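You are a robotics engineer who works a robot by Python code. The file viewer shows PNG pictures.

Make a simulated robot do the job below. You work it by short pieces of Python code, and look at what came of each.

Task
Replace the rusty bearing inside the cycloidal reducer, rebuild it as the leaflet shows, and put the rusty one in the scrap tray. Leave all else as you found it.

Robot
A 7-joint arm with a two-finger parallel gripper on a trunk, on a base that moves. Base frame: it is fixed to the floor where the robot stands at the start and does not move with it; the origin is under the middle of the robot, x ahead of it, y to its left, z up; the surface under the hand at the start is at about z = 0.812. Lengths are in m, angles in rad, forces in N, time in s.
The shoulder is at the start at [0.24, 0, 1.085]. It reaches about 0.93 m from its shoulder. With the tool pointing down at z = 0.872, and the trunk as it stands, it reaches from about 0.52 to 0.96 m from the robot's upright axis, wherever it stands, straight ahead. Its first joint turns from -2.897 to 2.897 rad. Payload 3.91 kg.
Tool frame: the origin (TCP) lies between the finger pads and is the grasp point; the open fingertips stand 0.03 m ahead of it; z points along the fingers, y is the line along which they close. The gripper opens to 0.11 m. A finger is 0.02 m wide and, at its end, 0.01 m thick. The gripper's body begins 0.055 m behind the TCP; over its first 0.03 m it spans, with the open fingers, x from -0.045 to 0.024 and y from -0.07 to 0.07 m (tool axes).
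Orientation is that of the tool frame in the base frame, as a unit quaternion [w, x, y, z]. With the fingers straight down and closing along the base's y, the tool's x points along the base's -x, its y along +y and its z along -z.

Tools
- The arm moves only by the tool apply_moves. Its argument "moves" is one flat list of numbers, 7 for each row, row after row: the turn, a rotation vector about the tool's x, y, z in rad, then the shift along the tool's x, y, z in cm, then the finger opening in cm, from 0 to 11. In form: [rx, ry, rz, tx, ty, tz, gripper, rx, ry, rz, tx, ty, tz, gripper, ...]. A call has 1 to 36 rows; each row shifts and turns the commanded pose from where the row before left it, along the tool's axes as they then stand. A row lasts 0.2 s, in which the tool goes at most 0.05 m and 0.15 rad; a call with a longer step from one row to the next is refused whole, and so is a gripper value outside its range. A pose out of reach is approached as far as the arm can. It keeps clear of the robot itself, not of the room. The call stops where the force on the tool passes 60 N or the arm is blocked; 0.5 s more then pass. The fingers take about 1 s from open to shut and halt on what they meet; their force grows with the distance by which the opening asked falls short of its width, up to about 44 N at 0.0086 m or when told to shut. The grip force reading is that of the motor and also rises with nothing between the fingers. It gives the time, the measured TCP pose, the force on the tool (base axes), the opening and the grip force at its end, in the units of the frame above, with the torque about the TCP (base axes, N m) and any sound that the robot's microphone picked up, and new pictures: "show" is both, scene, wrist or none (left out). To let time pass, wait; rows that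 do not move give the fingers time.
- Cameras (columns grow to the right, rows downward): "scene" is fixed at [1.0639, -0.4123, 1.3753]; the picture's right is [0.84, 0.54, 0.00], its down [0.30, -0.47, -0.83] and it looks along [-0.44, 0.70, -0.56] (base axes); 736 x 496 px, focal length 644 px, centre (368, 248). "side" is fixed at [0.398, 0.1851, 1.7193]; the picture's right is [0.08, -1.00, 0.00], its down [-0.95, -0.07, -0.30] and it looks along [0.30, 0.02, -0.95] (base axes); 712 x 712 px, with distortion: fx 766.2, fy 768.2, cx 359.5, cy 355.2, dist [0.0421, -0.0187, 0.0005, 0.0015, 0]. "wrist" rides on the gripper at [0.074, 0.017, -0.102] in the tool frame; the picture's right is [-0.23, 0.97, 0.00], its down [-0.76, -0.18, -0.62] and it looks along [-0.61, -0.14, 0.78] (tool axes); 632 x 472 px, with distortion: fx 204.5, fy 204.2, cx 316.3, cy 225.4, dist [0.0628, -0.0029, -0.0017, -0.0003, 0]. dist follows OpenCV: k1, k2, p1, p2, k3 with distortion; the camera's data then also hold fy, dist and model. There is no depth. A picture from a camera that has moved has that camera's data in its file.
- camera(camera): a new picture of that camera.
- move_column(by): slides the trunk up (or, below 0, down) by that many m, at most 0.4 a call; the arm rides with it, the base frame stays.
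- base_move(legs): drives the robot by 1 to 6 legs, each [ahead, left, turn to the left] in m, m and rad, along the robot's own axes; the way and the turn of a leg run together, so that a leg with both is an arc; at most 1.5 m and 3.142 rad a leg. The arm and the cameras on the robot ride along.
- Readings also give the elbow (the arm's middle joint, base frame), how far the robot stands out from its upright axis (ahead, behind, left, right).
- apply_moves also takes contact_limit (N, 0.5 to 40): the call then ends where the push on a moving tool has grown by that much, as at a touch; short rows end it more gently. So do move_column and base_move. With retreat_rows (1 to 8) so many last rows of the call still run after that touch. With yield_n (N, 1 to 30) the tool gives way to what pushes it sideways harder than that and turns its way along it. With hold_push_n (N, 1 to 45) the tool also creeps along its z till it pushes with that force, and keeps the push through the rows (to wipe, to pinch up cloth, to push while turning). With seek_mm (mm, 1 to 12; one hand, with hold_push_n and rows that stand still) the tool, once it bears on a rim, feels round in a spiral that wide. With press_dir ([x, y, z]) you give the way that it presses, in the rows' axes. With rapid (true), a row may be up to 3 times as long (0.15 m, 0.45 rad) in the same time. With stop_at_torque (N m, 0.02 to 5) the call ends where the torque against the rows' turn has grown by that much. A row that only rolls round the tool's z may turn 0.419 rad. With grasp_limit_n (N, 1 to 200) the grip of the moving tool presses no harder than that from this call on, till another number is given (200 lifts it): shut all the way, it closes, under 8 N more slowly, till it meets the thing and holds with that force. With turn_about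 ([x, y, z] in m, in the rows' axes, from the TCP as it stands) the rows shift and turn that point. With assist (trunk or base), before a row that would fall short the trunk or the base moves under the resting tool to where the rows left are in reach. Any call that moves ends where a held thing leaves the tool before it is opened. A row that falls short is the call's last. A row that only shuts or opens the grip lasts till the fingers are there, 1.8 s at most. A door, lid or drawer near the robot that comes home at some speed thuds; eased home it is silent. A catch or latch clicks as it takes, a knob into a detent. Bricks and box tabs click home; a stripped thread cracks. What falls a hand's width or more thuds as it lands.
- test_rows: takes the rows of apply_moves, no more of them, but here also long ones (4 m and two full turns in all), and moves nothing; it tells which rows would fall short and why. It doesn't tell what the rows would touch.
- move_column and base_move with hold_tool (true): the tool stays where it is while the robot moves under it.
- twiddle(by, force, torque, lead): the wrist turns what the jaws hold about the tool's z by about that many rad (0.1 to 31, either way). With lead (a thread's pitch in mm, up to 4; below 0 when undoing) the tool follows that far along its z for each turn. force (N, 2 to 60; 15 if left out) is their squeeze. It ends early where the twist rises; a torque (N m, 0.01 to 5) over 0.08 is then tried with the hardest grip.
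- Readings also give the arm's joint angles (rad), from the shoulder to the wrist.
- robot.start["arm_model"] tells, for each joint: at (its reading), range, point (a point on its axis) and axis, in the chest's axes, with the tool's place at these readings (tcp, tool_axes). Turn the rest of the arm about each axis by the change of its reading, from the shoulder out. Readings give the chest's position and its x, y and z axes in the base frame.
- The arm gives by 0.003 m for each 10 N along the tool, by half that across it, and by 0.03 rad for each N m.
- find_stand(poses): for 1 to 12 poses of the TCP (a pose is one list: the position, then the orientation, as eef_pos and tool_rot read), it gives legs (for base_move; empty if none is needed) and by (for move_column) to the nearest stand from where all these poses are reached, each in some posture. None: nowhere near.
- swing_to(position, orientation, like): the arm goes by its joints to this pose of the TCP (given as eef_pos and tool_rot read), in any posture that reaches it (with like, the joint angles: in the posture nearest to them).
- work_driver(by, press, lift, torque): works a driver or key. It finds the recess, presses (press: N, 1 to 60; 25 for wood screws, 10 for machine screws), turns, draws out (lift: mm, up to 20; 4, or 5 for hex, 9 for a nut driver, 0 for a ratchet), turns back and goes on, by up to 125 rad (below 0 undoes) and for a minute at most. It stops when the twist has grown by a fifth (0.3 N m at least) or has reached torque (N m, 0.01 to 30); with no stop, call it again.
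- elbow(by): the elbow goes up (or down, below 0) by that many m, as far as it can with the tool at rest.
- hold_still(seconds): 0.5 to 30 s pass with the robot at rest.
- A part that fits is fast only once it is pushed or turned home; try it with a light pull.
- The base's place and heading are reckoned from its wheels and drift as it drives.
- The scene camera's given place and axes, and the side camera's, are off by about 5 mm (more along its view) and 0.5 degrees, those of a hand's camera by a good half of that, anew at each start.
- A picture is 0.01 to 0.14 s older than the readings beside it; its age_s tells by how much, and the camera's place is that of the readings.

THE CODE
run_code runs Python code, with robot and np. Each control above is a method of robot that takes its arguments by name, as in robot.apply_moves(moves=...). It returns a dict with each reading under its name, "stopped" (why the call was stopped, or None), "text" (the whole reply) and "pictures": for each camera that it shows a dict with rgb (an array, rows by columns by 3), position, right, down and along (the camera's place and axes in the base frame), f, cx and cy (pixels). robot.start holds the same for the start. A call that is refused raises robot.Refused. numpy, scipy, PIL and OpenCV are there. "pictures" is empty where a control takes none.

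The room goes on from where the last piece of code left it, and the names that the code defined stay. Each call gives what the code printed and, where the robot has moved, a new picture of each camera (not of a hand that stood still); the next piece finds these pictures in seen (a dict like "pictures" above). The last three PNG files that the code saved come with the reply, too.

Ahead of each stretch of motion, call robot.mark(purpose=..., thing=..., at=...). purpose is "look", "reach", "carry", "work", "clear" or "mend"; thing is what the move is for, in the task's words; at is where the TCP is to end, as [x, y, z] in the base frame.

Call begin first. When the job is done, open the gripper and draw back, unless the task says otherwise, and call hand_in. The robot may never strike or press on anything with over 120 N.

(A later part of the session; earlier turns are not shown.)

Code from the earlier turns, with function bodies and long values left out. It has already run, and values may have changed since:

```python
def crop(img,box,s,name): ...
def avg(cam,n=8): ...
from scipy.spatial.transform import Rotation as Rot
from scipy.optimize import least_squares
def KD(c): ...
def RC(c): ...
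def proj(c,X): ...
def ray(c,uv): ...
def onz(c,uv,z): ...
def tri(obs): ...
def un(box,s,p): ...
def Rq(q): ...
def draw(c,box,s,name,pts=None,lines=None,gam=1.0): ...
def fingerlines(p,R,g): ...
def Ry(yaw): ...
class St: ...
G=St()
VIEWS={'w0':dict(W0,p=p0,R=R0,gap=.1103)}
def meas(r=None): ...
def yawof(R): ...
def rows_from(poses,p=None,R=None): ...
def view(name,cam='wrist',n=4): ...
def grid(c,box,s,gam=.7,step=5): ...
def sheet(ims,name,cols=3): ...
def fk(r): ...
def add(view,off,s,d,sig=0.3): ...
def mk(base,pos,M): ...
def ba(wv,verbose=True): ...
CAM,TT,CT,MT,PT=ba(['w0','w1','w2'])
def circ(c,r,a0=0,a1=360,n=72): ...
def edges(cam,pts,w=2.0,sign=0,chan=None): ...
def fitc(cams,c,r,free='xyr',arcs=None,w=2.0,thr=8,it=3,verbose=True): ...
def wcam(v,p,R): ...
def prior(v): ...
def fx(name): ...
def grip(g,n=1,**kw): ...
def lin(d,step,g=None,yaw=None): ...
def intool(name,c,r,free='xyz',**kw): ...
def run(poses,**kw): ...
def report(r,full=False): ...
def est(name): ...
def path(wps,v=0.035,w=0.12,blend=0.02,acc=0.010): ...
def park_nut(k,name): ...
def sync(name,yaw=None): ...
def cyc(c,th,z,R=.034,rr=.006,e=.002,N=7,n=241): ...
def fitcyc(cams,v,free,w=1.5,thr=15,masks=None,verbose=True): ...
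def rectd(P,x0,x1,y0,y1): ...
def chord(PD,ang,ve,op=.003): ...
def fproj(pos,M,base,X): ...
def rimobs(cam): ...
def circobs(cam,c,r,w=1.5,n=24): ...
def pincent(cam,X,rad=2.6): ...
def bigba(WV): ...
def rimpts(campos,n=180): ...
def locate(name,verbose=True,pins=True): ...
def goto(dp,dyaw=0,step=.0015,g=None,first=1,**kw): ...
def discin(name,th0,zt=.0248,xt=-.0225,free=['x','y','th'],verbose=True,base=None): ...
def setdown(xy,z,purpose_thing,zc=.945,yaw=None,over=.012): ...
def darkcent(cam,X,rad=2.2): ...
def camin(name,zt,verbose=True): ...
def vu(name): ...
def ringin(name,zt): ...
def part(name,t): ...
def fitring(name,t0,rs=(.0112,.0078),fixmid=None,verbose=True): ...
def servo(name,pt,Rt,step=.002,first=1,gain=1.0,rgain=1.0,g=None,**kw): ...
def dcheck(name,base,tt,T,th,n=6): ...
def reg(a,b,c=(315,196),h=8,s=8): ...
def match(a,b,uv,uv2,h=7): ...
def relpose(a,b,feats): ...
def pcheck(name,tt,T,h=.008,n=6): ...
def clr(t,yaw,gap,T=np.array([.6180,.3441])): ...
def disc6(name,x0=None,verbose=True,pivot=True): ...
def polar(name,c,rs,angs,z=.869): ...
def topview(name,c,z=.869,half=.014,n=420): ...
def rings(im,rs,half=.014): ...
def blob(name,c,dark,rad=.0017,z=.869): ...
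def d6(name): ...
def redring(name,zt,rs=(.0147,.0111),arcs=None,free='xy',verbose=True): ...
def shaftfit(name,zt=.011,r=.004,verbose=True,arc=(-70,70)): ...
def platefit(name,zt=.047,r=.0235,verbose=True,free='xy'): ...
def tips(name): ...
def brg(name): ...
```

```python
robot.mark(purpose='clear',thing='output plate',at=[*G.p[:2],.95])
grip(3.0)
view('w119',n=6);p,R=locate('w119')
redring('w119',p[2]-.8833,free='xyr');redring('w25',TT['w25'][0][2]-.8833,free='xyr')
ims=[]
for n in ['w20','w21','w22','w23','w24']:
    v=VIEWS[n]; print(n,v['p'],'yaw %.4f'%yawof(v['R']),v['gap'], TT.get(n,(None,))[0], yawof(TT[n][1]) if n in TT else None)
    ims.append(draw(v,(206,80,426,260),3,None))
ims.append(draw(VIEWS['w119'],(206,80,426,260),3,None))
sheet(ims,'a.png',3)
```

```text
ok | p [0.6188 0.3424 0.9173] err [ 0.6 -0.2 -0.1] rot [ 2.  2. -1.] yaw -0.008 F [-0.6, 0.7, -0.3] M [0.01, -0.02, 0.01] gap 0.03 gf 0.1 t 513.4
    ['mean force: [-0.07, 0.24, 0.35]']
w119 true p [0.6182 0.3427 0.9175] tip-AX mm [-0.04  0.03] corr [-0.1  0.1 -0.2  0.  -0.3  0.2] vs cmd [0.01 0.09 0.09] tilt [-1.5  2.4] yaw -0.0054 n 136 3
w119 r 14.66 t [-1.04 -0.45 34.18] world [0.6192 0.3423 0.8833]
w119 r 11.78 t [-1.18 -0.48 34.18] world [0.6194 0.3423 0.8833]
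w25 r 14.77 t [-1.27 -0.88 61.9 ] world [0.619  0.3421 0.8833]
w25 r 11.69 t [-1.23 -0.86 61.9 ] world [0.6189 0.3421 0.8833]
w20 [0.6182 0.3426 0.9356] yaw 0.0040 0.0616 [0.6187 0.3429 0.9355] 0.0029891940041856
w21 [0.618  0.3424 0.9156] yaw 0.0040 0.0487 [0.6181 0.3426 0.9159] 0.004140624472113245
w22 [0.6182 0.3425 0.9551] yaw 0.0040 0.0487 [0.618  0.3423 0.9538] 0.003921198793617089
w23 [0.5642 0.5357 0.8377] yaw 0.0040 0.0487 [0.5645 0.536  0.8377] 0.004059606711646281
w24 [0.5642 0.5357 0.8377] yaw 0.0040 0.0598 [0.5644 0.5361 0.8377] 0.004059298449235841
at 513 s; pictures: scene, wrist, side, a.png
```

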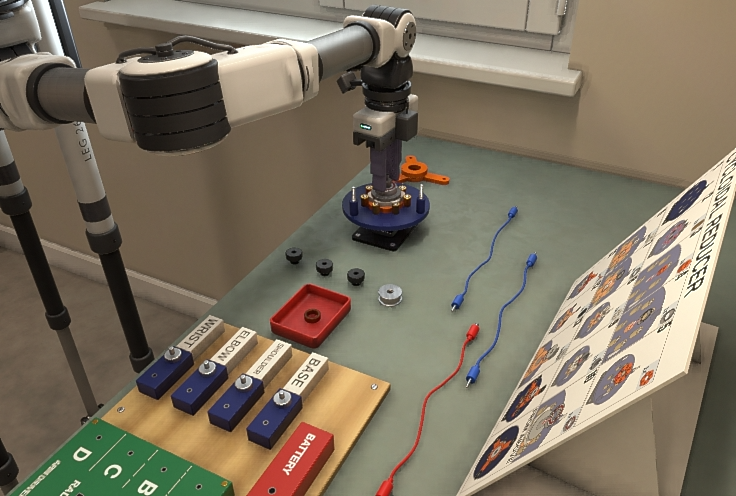

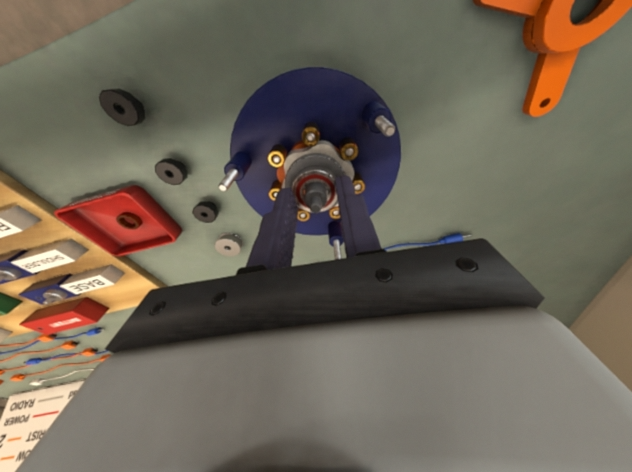

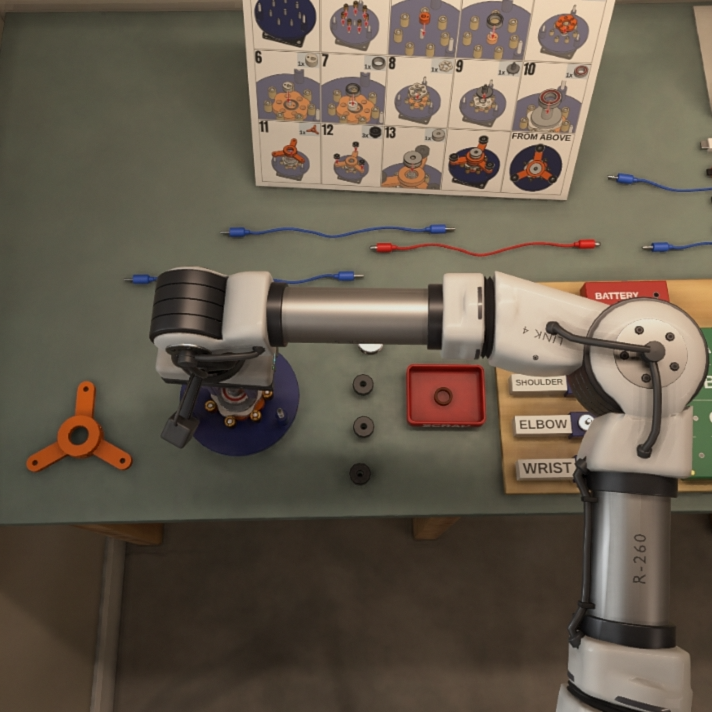

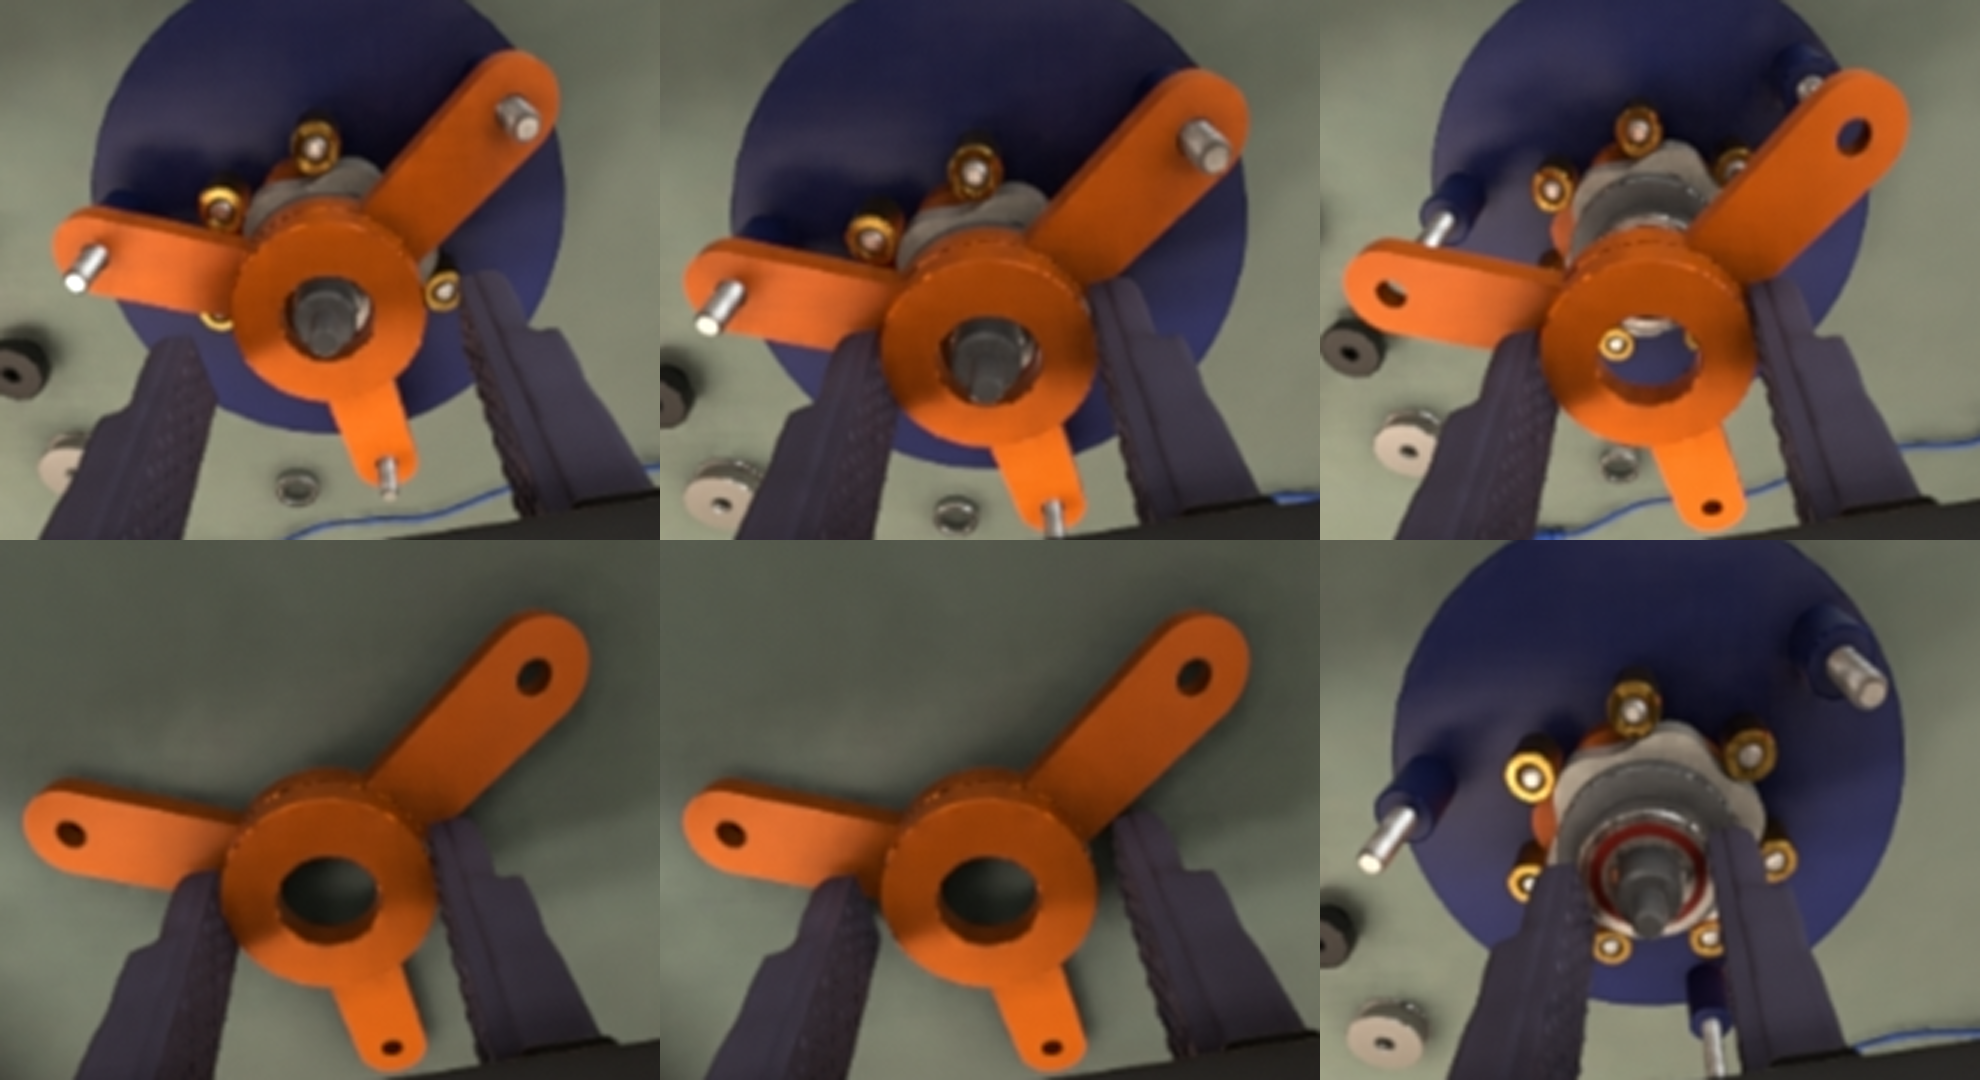

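```python
robot.mark(purpose='reach',thing='orange spider',at=[.5645,.5360,.8377])
run(path([((*G.p[:2],.955),None,None),((.5645,.5360,.95),0.006,6.0),((.5645,.5360,.852),None,None)],blend=.02,acc=.009,v=.035))
view('w120',n=6);est('w120')
# spider model from w23/w24 (tool frame of the original grip)
ST=np.array([[.6777,.3485],[.5833,.3916],[.5933,.2879]])
p21,R21=TT['w21']
H=[]
for s in ST:
    t0=R21.T@(np.r_[s,.8845]-p21); o=[]
    for n in ['w23','w24']:
        p,R=TT[n]; c,r=fitc([CAM[n]],p+R@t0,.0034,'xyr',w=2,verbose=False); o.append(np.r_[R.T@(c-p),r])
    print((t0*1000).round(2),(np.array(o)*1000).round(2)); H.append(np.mean(o,0))
H=np.array(H); print(H[:,:2].mean(0)*1000,np.linalg.norm(H[:,:2]-H[:,:2].mean(0),axis=1))
for n in ['w21','w22','w23','w24']:
    p,R=TT[n]; intool(n,p+R@[0,0,.0215],.025,'xyr',arcs=[[(-45,45),(150,210)]]); intool(n,p+R@[0,0,.0215],.012,'xyr')
```

```text
ok | p [0.5643 0.5363 0.8512] err [-0.2  0.3 -0.8] rot [-2. -0. -4.] yaw 0.002 F [-0.4, 0.2, -0.8] M [0.01, 0.02, 0.01] gap 0.0601 gf 0.0 t 516.7
[-59.67   5.58  31.34] [[-60.39   5.41  31.33   3.07]
 [-60.4    5.42  31.33   3.07]]
[34.55 49.07 31.48] [[34.41 49.05 31.48  3.28]
 [34.39 49.05 31.48  3.28]]
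[ 24.98 -54.67  31.37] [[ 24.65 -54.91  31.37   3.21]
 [ 24.65 -54.93  31.37   3.22]]
[-0.4493 -0.1509] [0.0602 0.0603 0.0602]
circle [0.6183 0.3425 0.8944] r 0.02520 med px 0.19 n 28
  in tool mm [-0.2  -0.12 21.5 ]
circle [0.6185 0.3426 0.8944] r 0.01232 med px 0.19 n 68
  in tool mm [-0.4 -0.1 21.5]
circle [0.6186 0.342  0.9323] r 0.02468 med px 0.18 n 26
  in tool mm [-0.6  -0.39 21.5 ]
circle [0.6185 0.3421 0.9323] r 0.01193 med px 0.32 n 64
  in tool mm [-0.53 -0.27 21.5 ]
circle [0.5646 0.536  0.8162] r 0.02513 med px 0.03 n 23
  in tool mm [-0.19 -0.05 21.5 ]
circle [0.5647 0.536  0.8162] r 0.01200 med px 0.12 n 68
  in tool mm [-0.22 -0.02 21.5 ]
circle [0.5646 0.5361 0.8162] r 0.02513 med px 0.08 n 23
  in tool mm [-0.22 -0.02 21.5 ]
circle [0.5646 0.5361 0.8162] r 0.01200 med px 0.15 n 70
  in tool mm [-0.24 -0.04 21.5 ]
at 517 s; pictures: scene, wrist, side
```

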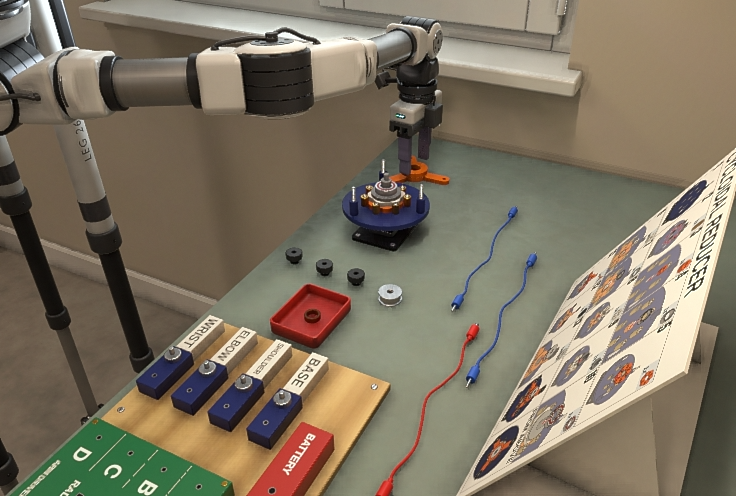

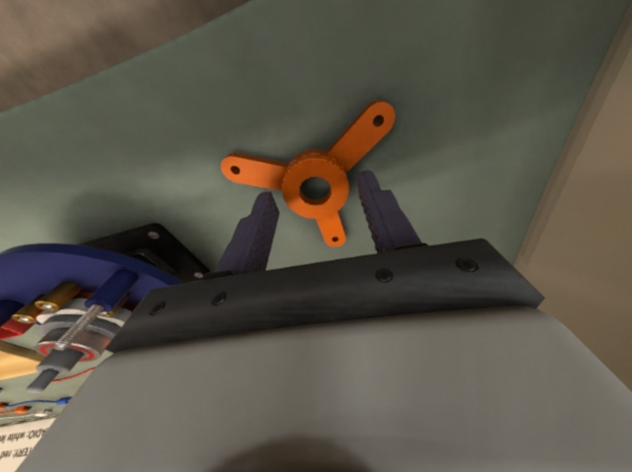

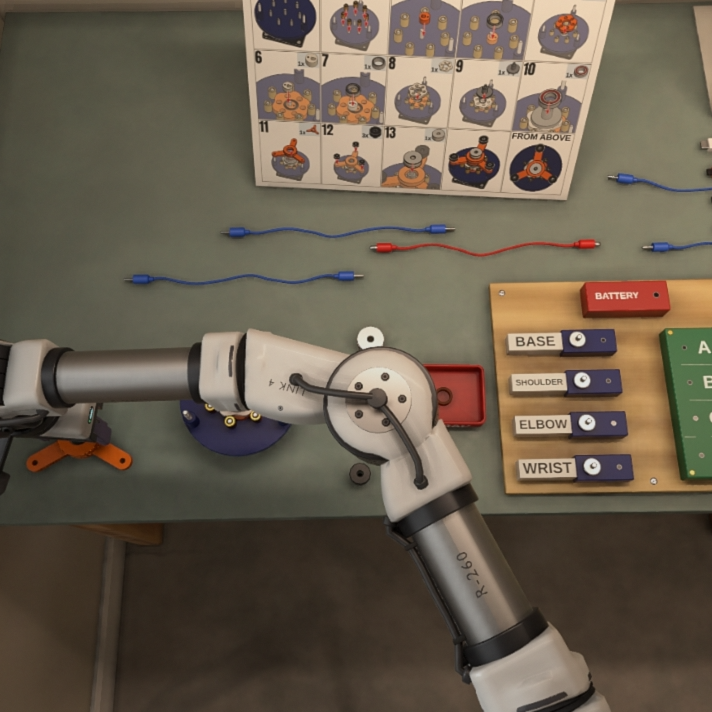

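```python
C0=np.r_[H[:,:2].mean(0),.0314]
SPM=[circ(h[:3],.0032,0,360,25) for h in H]
for h in H:
    a=np.degrees(np.arctan2(h[1]-C0[1],h[0]-C0[0])); SPM.append(circ(h[:3],.0100,a-80,a+80,21))
SPM+= [circ([-.0002,0,.0215],.012,0,360,49),circ([-.0002,0,.0215],.0251,135,225,19)]
def spfit(name,x0=None,free=[0,1,2,3,4,5],ref='w24',verbose=True):
    def pts(n,x,L):
        p,R=TT[n]; return ((L-C0)@Rot.from_rotvec(x[3:]).as_matrix().T+C0+x[:3])@R.T+p
    D=[]
    for L in SPM:
        P=pts(ref,np.zeros(6),L); e,nr,g=edges(CAM[ref],P,1.2); D.append((((e-proj(CAM[ref],P))*nr).sum(1),g>10))
    x=np.zeros(6) if x0 is None else np.array(x0,float); cam=CAM[name]
    for k in range(4):
        E=[edges(cam,pts(name,x,L),2.5 if k==0 else 1.2) for L in SPM]
        def f(u):
            y=x.copy();y[free]=u
            return np.concatenate([(((proj(cam,pts(name,y,L))-e)*nr).sum(1)+d)[ok&(g>10)] for L,(e,nr,g),(d,ok) in zip(SPM,E,D)])
        s=least_squares(f,x[free],x_scale=np.array([.001]*3+[.02]*3)[free],loss='cauchy',f_scale=.15); x[free]=s.x
    Hw=pts(name,x,H[:,:3])
    if verbose: print(name,'spider vs old grip mm',(x[:3]*1000).round(2),'mrad',(x[3:]*1000).round(1),'med %.2f'%np.median(abs(s.fun)))
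    return x,Hw
for n in ['w21','w22','w23']: x,Hw=spfit(n); print(Hw)
x,Hw=spfit('w120',[0,0,TT['w120'][0][2]-.8377,0,0,0],free=[0,1,2,5])
```

```text
w21 spider vs old grip mm [-0.05 -0.08  0.18] mrad [-3.5 -4.3 -0.6] med 0.26
[[0.6785 0.3483 0.8846]
 [0.5835 0.3915 0.8843]
 [0.5937 0.2876 0.884 ]]
w22 spider vs old grip mm [ 0.09 -0.02 -0.17] mrad [-1.2 -3.4 -1.4] med 0.09
[[0.6783 0.3481 0.9228]
 [0.5832 0.3912 0.9225]
 [0.5935 0.2873 0.9224]]
w23 spider vs old grip mm [-0.01  0.01  0.04] mrad [ 0.4 -0.6  0.1] med 0.01
[[0.6248 0.5417 0.8063]
 [0.5298 0.585  0.8062]
 [0.54   0.481  0.8063]]
w120 spider vs old grip mm [-0.11 -0.29 13.46] mrad [0.  0.  1.4] med 0.10
at 517 s; pictures: none, as the robot has not moved
```

```python
goto([0,-.0001,-.0130],step=.003,contact_limit=2.5)
view('w121',n=6);est('w121');x,Hw=spfit('w121',free=[0,1,2,5])
if abs(x[1])<.0006:
    grip(0,grasp_limit_n=35)
    view('w122',n=6);est('w122');x,Hw=spfit('w122')
    sheet([draw(VIEWS[n],(206,80,426,260),4,None) for n in ['w23','w122']],'a.png',2)
```

```text
ok | p [0.5651 0.5354 0.8397] err [ 0.6 -0.5  0.7] rot [-2. -0. -4.] yaw 0.002 F [0.6, 0.3, 0.3] M [0.03, 0.01, 0.0] gap 0.0601 gf 0.2 t 518.2
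w121 spider vs old grip mm [ 0.17 -0.69  1.5 ] mrad [0.  0.  0.9] med 0.10
at 518 s; pictures: scene, wrist, side
```

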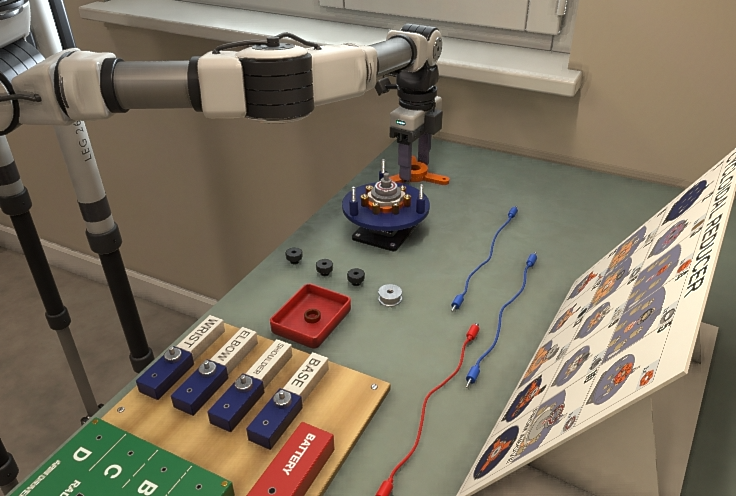

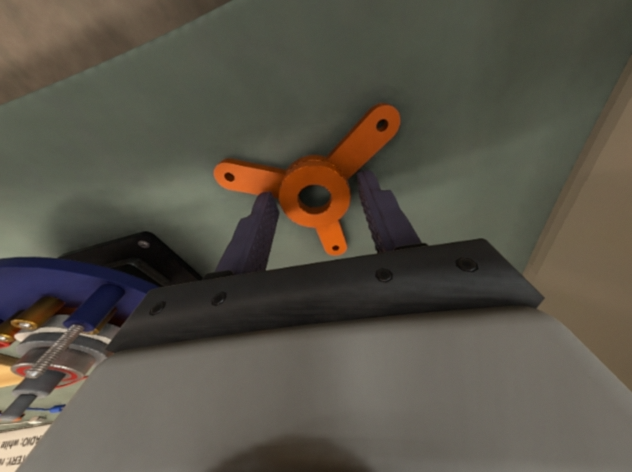

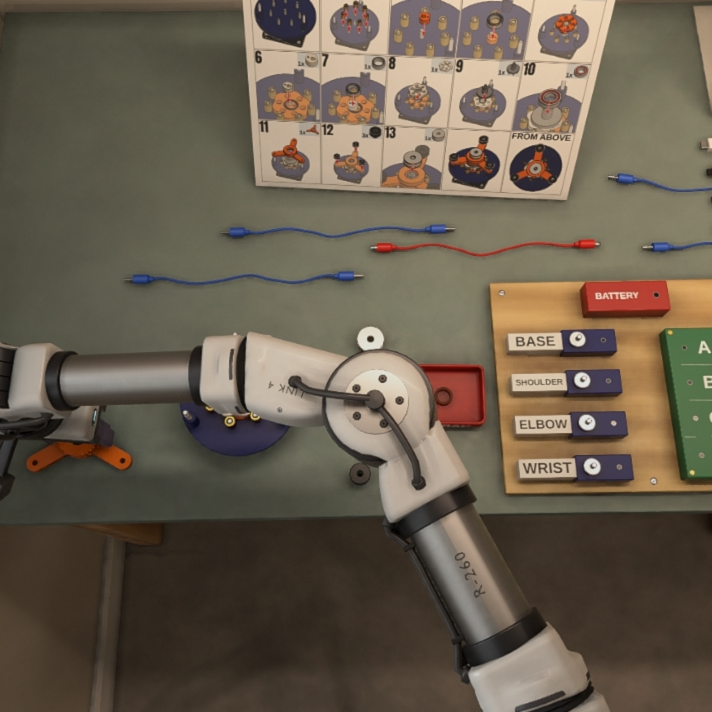

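```python
goto([0,-.0003,-.0012],step=.0012,contact_limit=2.5)
grip(0,grasp_limit_n=35)
view('w122',n=6);est('w122');x,Hw=spfit('w122')
sheet([draw(VIEWS[n],(206,80,426,260),4,None) for n in ['w23','w122']],'a.png',2)
```

```text
ok | p [0.5652 0.5349 0.8383] err [ 0.7 -0.7  0.5] rot [-2. -0. -4.] yaw 0.002 F [-0.5, 0.5, -0.5] M [0.0, 0.01, -0.02] gap 0.0601 gf 0.1 t 518.7
ok | p [0.5651 0.5349 0.838 ] err [ 0.6 -0.7  0.2] rot [-2. -0. -4.] yaw 0.002 F [-1.1, -0.7, 0.3] M [0.0, 0.0, -0.01] gap 0.0489 gf 34.4 t 519.7
    ['mean force: [-0.09, -0.13, 0.07]']
w122 spider vs old grip mm [ 0.65  0.07 -0.26] mrad [-3.2 -0.  -0.4] med 0.10
at 520 s; pictures: scene, wrist, side, a.png
```

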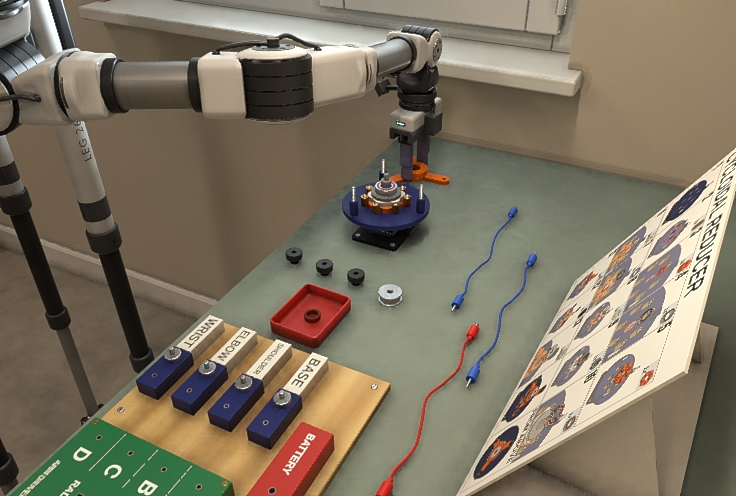

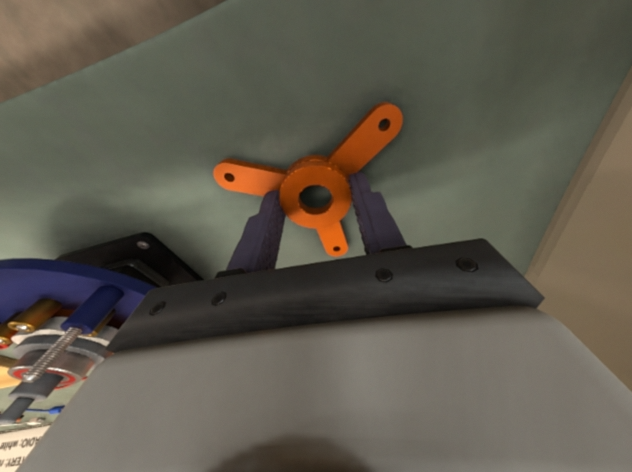

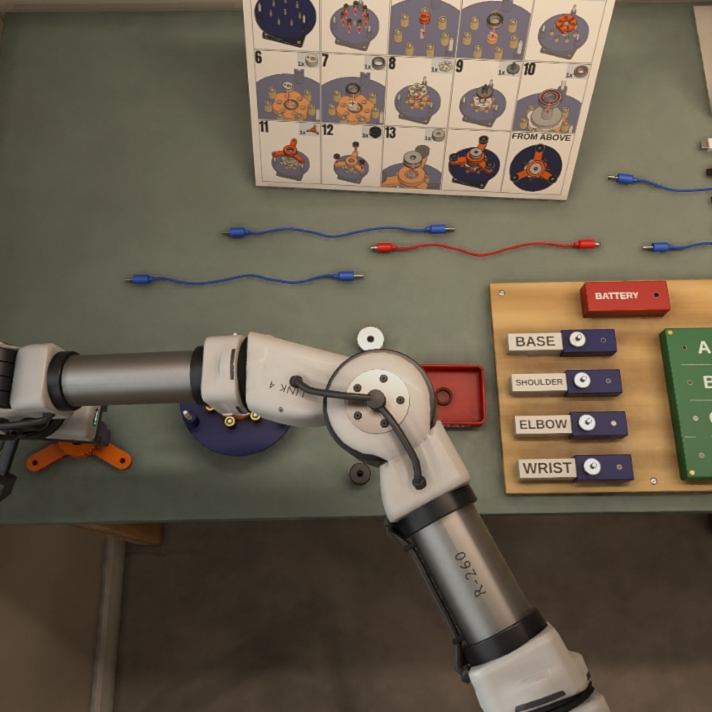

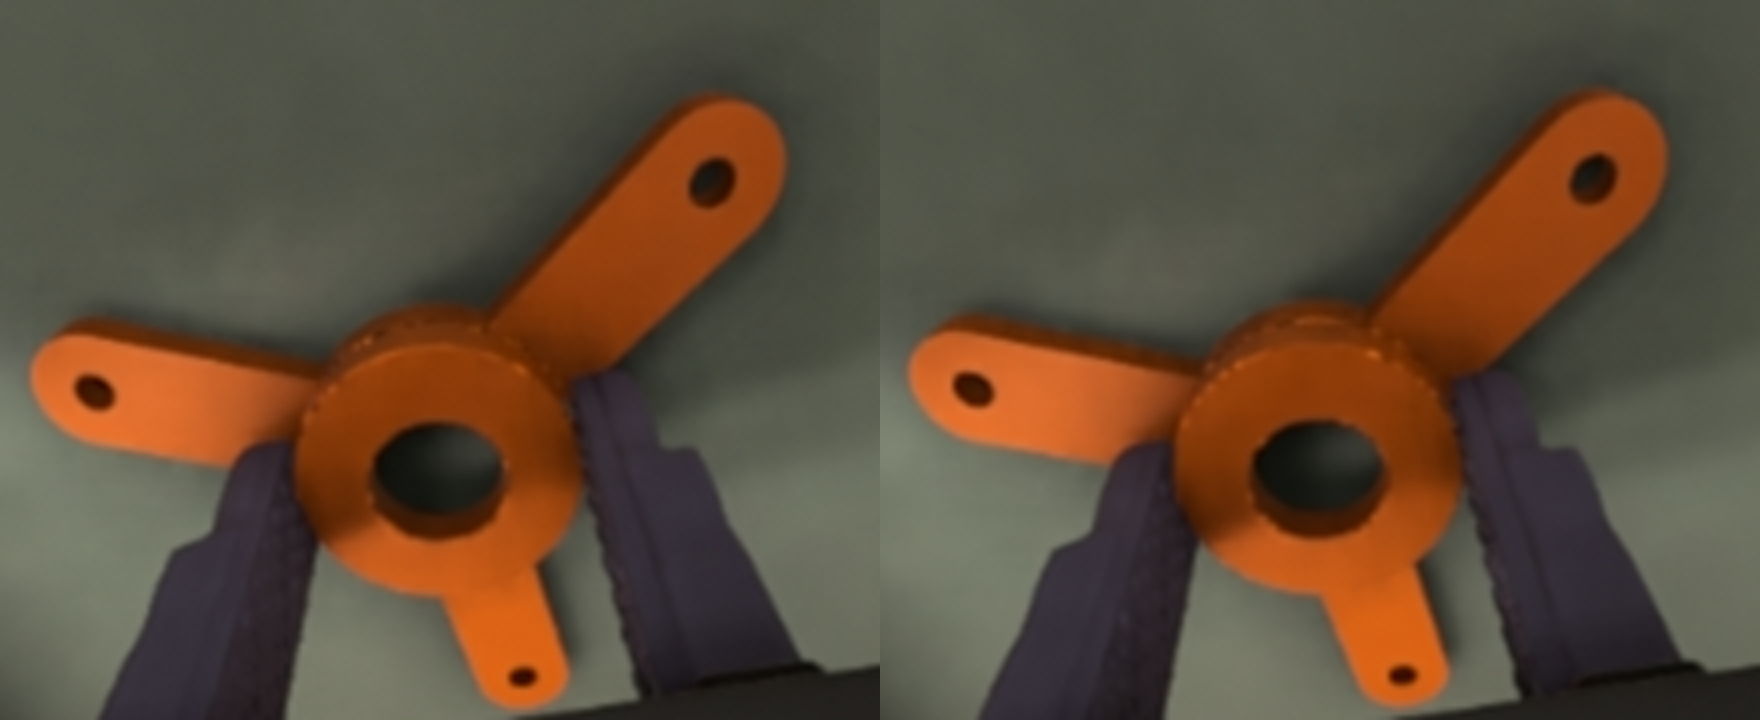

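```python
x20,H20=spfit('w20',[0,0,.0196,0,0,0],free=[0,1,2,5]);x21,H21=spfit('w21',free=[0,1,2,5]);print(H20,H21,H20.mean(0),H21.mean(0))
xs=x.copy()
tS=np.array([.6181+.0006,.3425])
robot.mark(purpose='carry',thing='orange spider',at=[*tS,.9157])
run(path([((*G.p[:2],.964),None,None),((*tS,.964),0.007,None),((*tS,.9435),None,None)],blend=.012,acc=.008,v=.03))
def spcheck(name):
    view(name,n=6);locate(name);x,Hw=spfit(name,xs)
    D=(H20[:,:2]+H21[:,:2])/2-Hw[:,:2]; c=Hw[:,:2]-Hw[:,:2].mean(0); dy=(c[:,0]*D[:,1]-c[:,1]*D[:,0]).sum()/(c**2).sum()
    print('   need mm',(D.mean(0)*1000).round(2),'dyaw mrad %.1f'%(dy*1000),'arm tops z',Hw[:,2]); return D.mean(0),dy,Hw[:,2].mean()
e,dy,zt=spcheck('w123')
sheet([draw(VIEWS[n],(206,80,426,260),4,None) for n in ['w22','w123']],'a.png',2)
```

```text
w20 spider vs old grip mm [ 0.5  -0.17 19.82] mrad [0.  0.  1.6] med 0.26
w21 spider vs old grip mm [ 0.21 -0.13 -0.23] mrad [0.  0.  1.2] med 0.31
[[0.6785 0.3482 0.8843]
 [0.5837 0.3917 0.8842]
 [0.5935 0.2878 0.8843]] [[0.6782 0.3481 0.8847]
 [0.5833 0.3915 0.8847]
 [0.5934 0.2875 0.8847]] [0.6186 0.3426 0.8843] [0.6183 0.3424 0.8847]
ok | p [0.6178 0.3407 0.944 ] err [-0.9 -1.8  0.5] rot [-2. -0. -5.] yaw 0.002 F [-0.4, -0.2, -0.6] M [0.03, -0.01, 0.01] gap 0.0491 gf 34.3 t 523.3
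w123 true p [0.6177 0.3417 0.9443] tip-AX mm [-0.53 -1.1 ] corr [0.3 0.2 0.2 0.3 0.2 0.6] vs cmd [-1.02 -0.82  0.78] tilt [ 0.7 -1.1] yaw 0.0034 n 85 3
w123 spider vs old grip mm [ 0.65  0.03 -0.22] mrad [-3.4 -0.8 -1.4] med 0.10
   need mm [0.93 0.95] dyaw mrad -2.7 arm tops z [0.9133 0.9131 0.913 ]
at 523 s; pictures: scene, wrist, side, a.png
```

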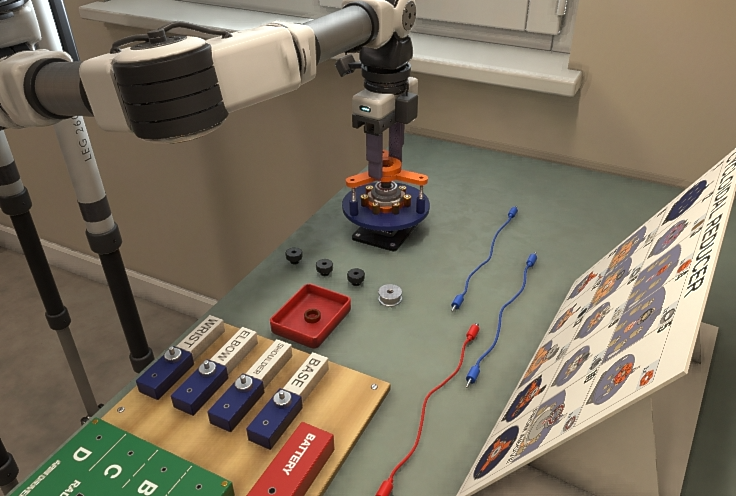

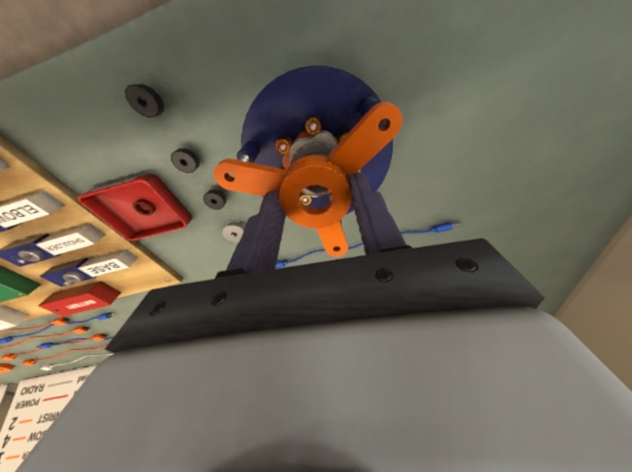

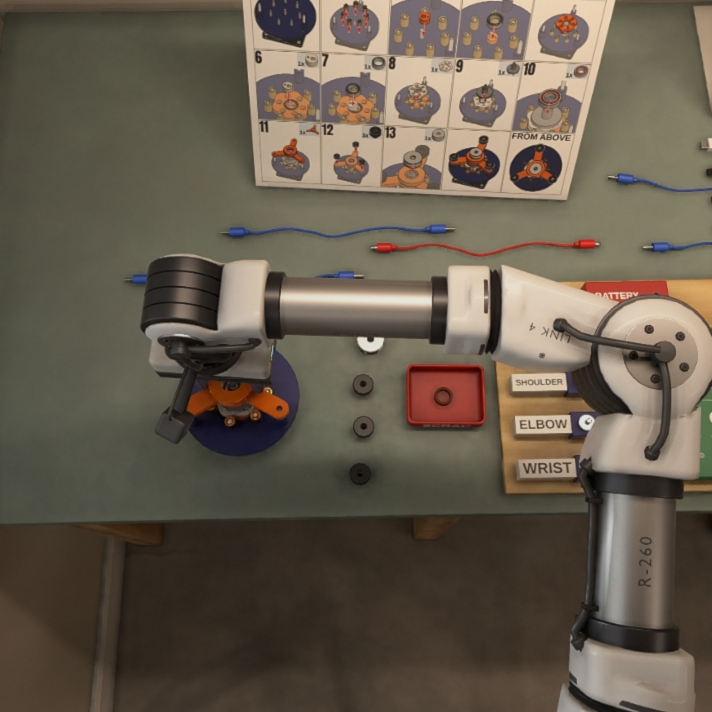

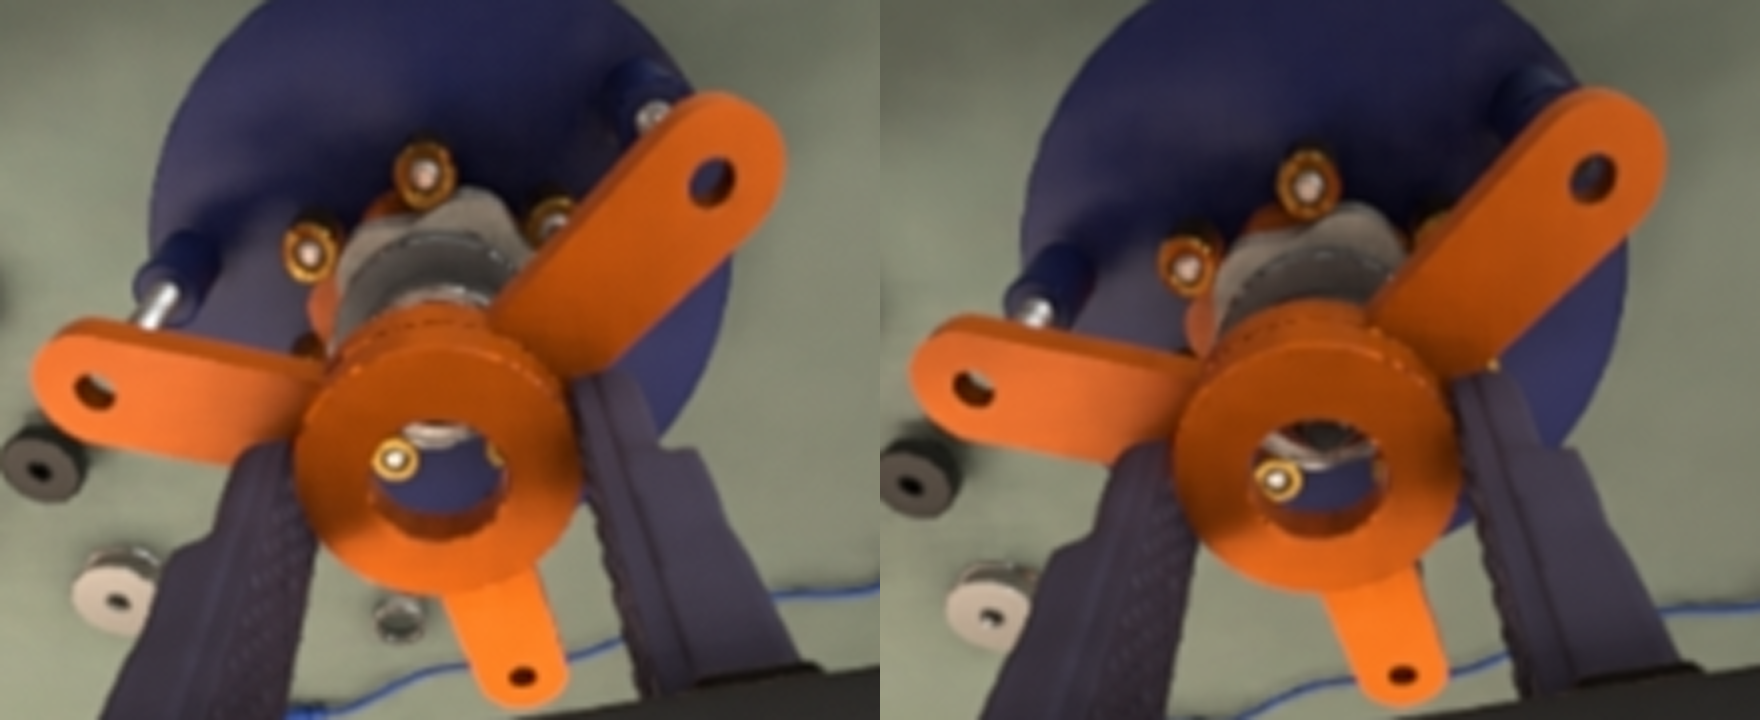

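```python
H20=H20+[-.00015,.0001,0];H21=H21+[-.00015,.0001,0]
goto([.0004,.0005,-.003],step=.0015,contact_limit=2.0)
e,dy,zt=spcheck('w124')
```

```text
ok | p [0.6189 0.3417 0.9415] err [-0.2 -1.3  1. ] rot [-2. -0. -5.] yaw 0.002 F [-0.3, 0.6, 0.2] M [0.01, 0.0, -0.02] gap 0.0491 gf 34.2 t 524.2
w124 true p [0.6182 0.3425 0.9414] tip-AX mm [ 0.01 -0.23] corr [-0.1  1.1 -0.4  0.4  0.3  0.3] vs cmd [-0.88 -0.46  0.87] tilt [ 0.6 -0.9] yaw 0.0033 n 86 3
w124 spider vs old grip mm [ 0.66  0.04 -0.22] mrad [-2.7 -1.7 -1.5] med 0.11
   need mm [0.25 0.17] dyaw mrad -2.6 arm tops z [0.9104 0.9101 0.9101]
at 524 s; pictures: scene, wrist, side
```

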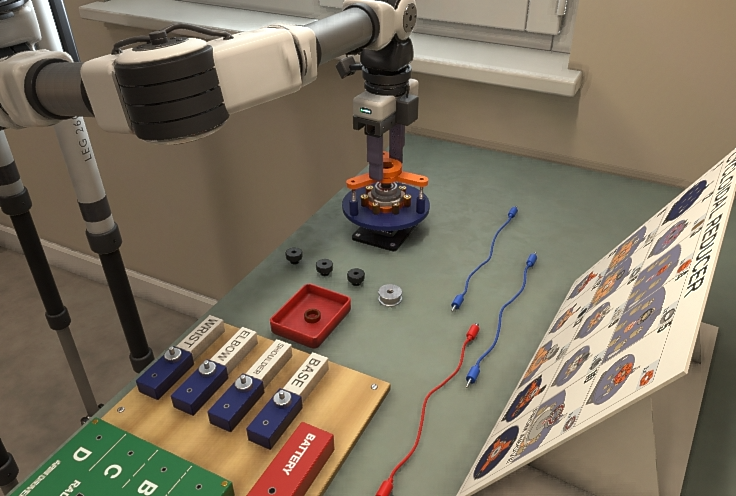

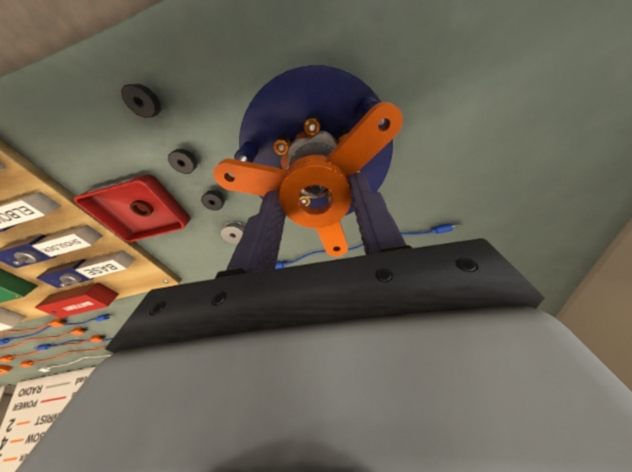

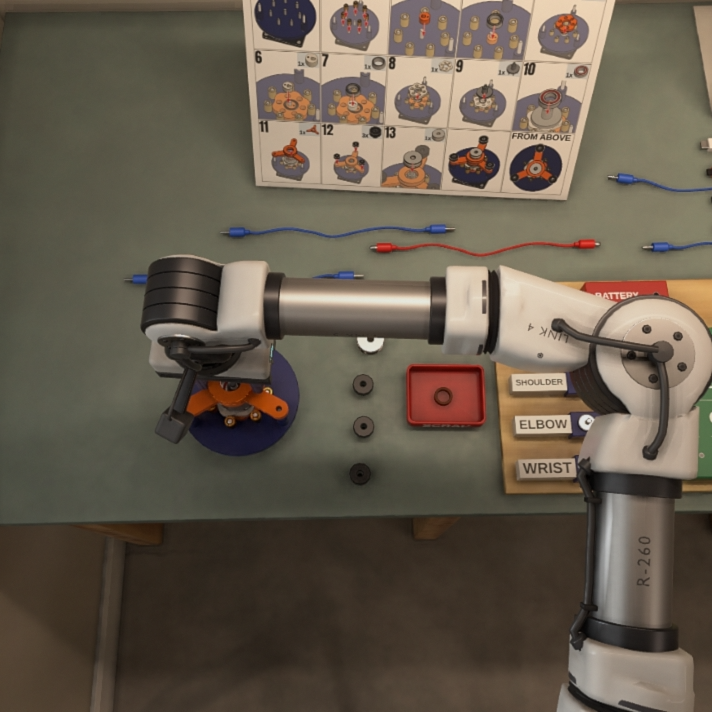

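```python
goto([.00018,.0001,-.004],step=.0007,contact_limit=2.0)
e,dy,zt=spcheck('w125')
```

```text
ok | p [0.619  0.3441 0.9375] err [-0.3  1.   1. ] rot [-2. -0. -5.] yaw 0.002 F [-0.2, -0.6, -0.1] M [0.0, -0.01, -0.05] gap 0.0491 gf 34.2 t 525.6
w125 true p [0.6187 0.3427 0.9372] tip-AX mm [ 0.51 -0.06] corr [-0.1 -0.5  0.2  0.2 -0.   0.1] vs cmd [-0.56 -0.39  0.66] tilt [ 0.5 -0.8] yaw 0.0027 n 90 2
w125 spider vs old grip mm [ 0.63  0.05 -0.18] mrad [-3.6 -1.1 -1.7] med 0.11
   need mm [-0.28 -0.  ] dyaw mrad -2.2 arm tops z [0.9061 0.9059 0.9058]
at 526 s; pictures: scene, wrist, side
```

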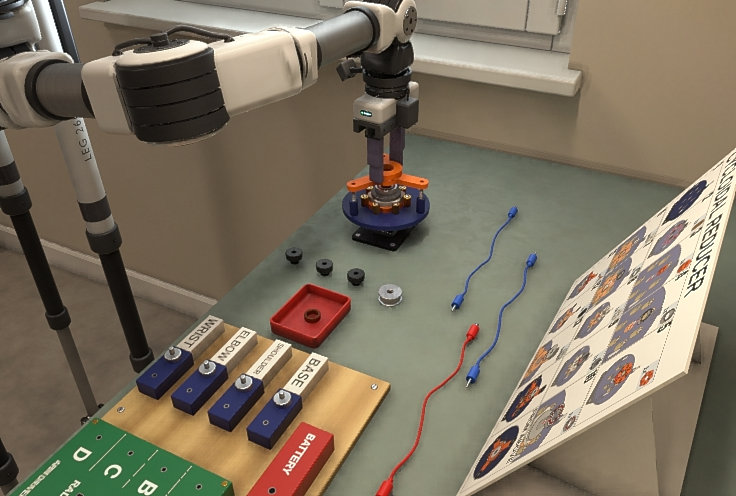

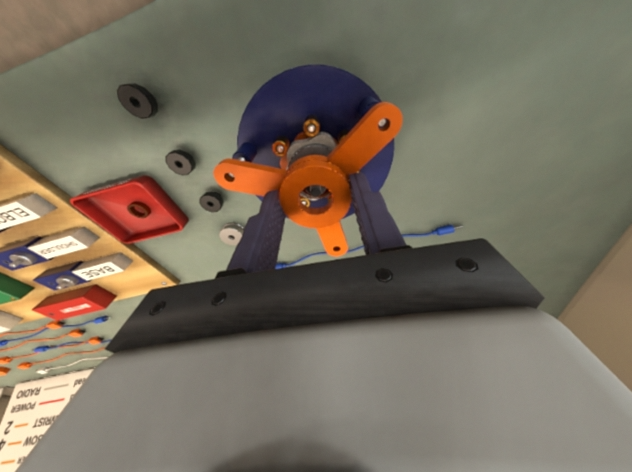

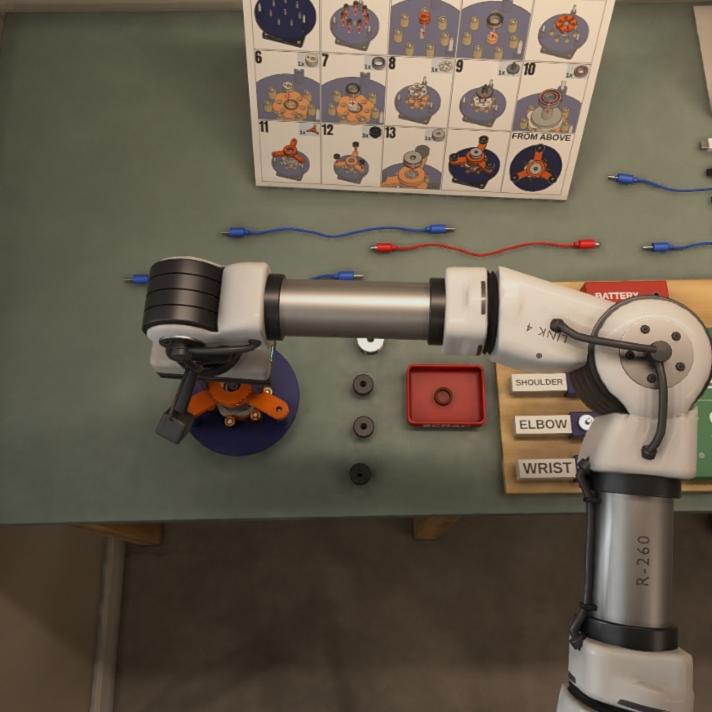

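```python
goto([0,0,-.0122],step=.0016,contact_limit=2.5)
e,dy,zt=spcheck('w126')
if not G.last['stopped'] and np.abs(e).max()<.0005:
    goto([0,0,-.003],step=.0007,contact_limit=2.5)
    if not G.last['stopped']:
        goto([0,0,-.0075],step=.001,contact_limit=3.0)
    e,dy,zt=spcheck('w127')
    sheet([draw(VIEWS[n],(206,80,426,260),4,None) for n in ['w21','w127']],'a.png',2)
```

```text
ok | p [0.6188 0.3424 0.9251] err [-0.5 -0.7  0.8] rot [-2. -0. -5.] yaw 0.002 F [-0.8, -0.2, -0.7] M [0.03, 0.03, 0.0] gap 0.0491 gf 34.7 t 527.5
w126 true p [0.6193 0.3426 0.9252] tip-AX mm [ 1.04 -0.19] corr [-0.1  0.2  0.2  0.4 -0.   0.3] vs cmd [-0.02 -0.53  0.9 ] tilt [ 0.2 -0.4] yaw 0.0025 n 104 1
w126 spider vs old grip mm [ 0.46  0.07 -0.01] mrad [-3.5 -5.  -0.9] med 0.19
   need mm [-0.98  0.1 ] dyaw mrad -1.2 arm tops z [0.8942 0.8937 0.8935]
at 528 s; pictures: scene, wrist, side
```

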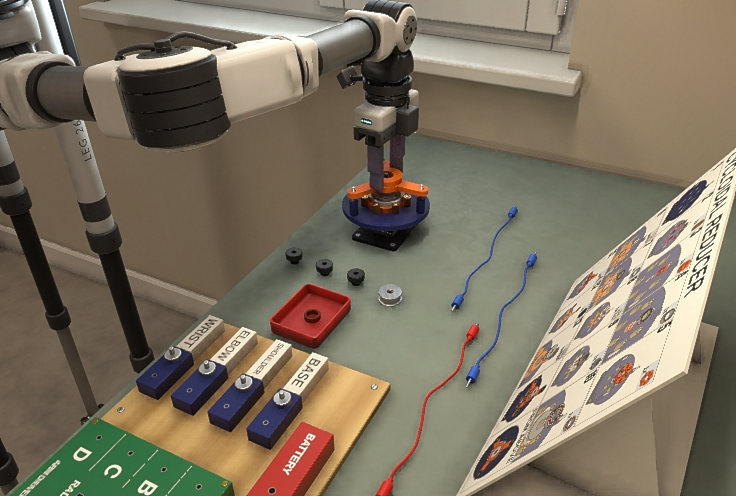

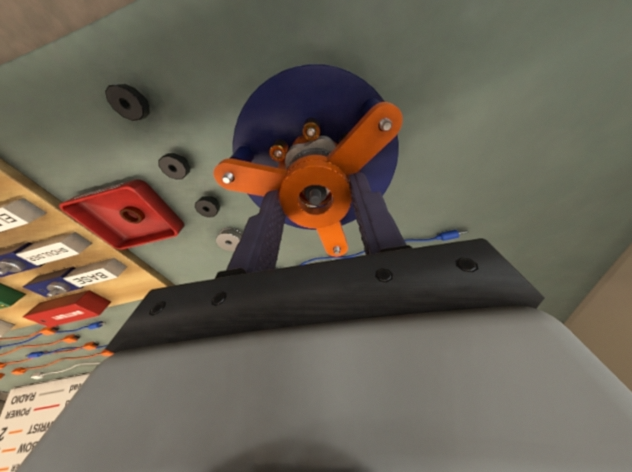

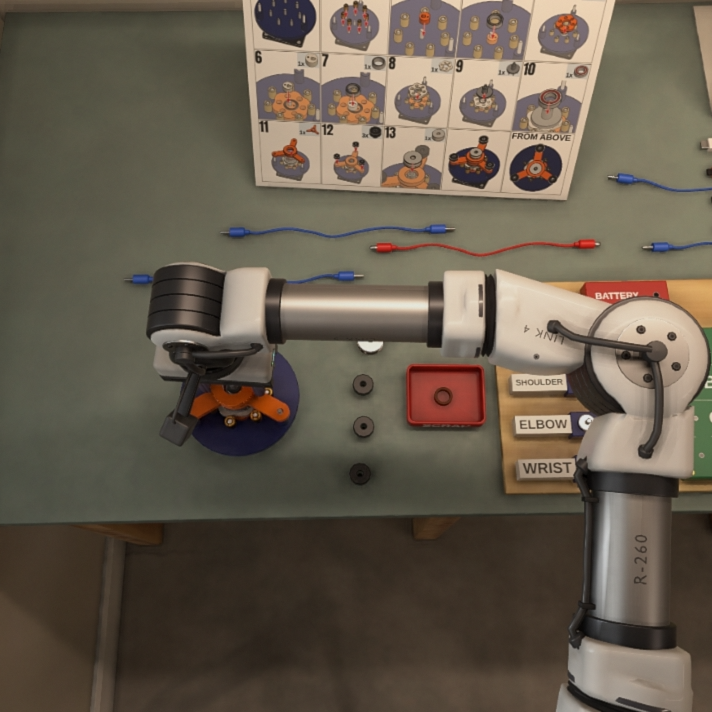

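```python
goto([-.0002,.0001,-.0004],step=.0007,contact_limit=2.5)
e,dy,zt=spcheck('w127')
```

```text
ok | p [0.6187 0.3424 0.9252] err [-0.4 -0.8  1.3] rot [-2. -0. -5.] yaw 0.002 F [-0.1, -0.8, -0.5] M [-0.02, 0.02, -0.03] gap 0.0491 gf 34.7 t 527.9
w127 true p [0.6191 0.3426 0.925 ] tip-AX mm [ 0.91 -0.17] corr [-0.1  0.2 -0.1  0.4 -0.   0.2] vs cmd [ 0.06 -0.61  1.08] tilt [ 0.1 -0.4] yaw 0.0025 n 104 1
w127 spider vs old grip mm [ 0.46  0.08 -0.01] mrad [-5.2 -3.2 -0.7] med 0.21
   need mm [-0.84  0.07] dyaw mrad -1.0 arm tops z [0.8939 0.8936 0.8933]
at 528 s; pictures: scene, wrist, side
```

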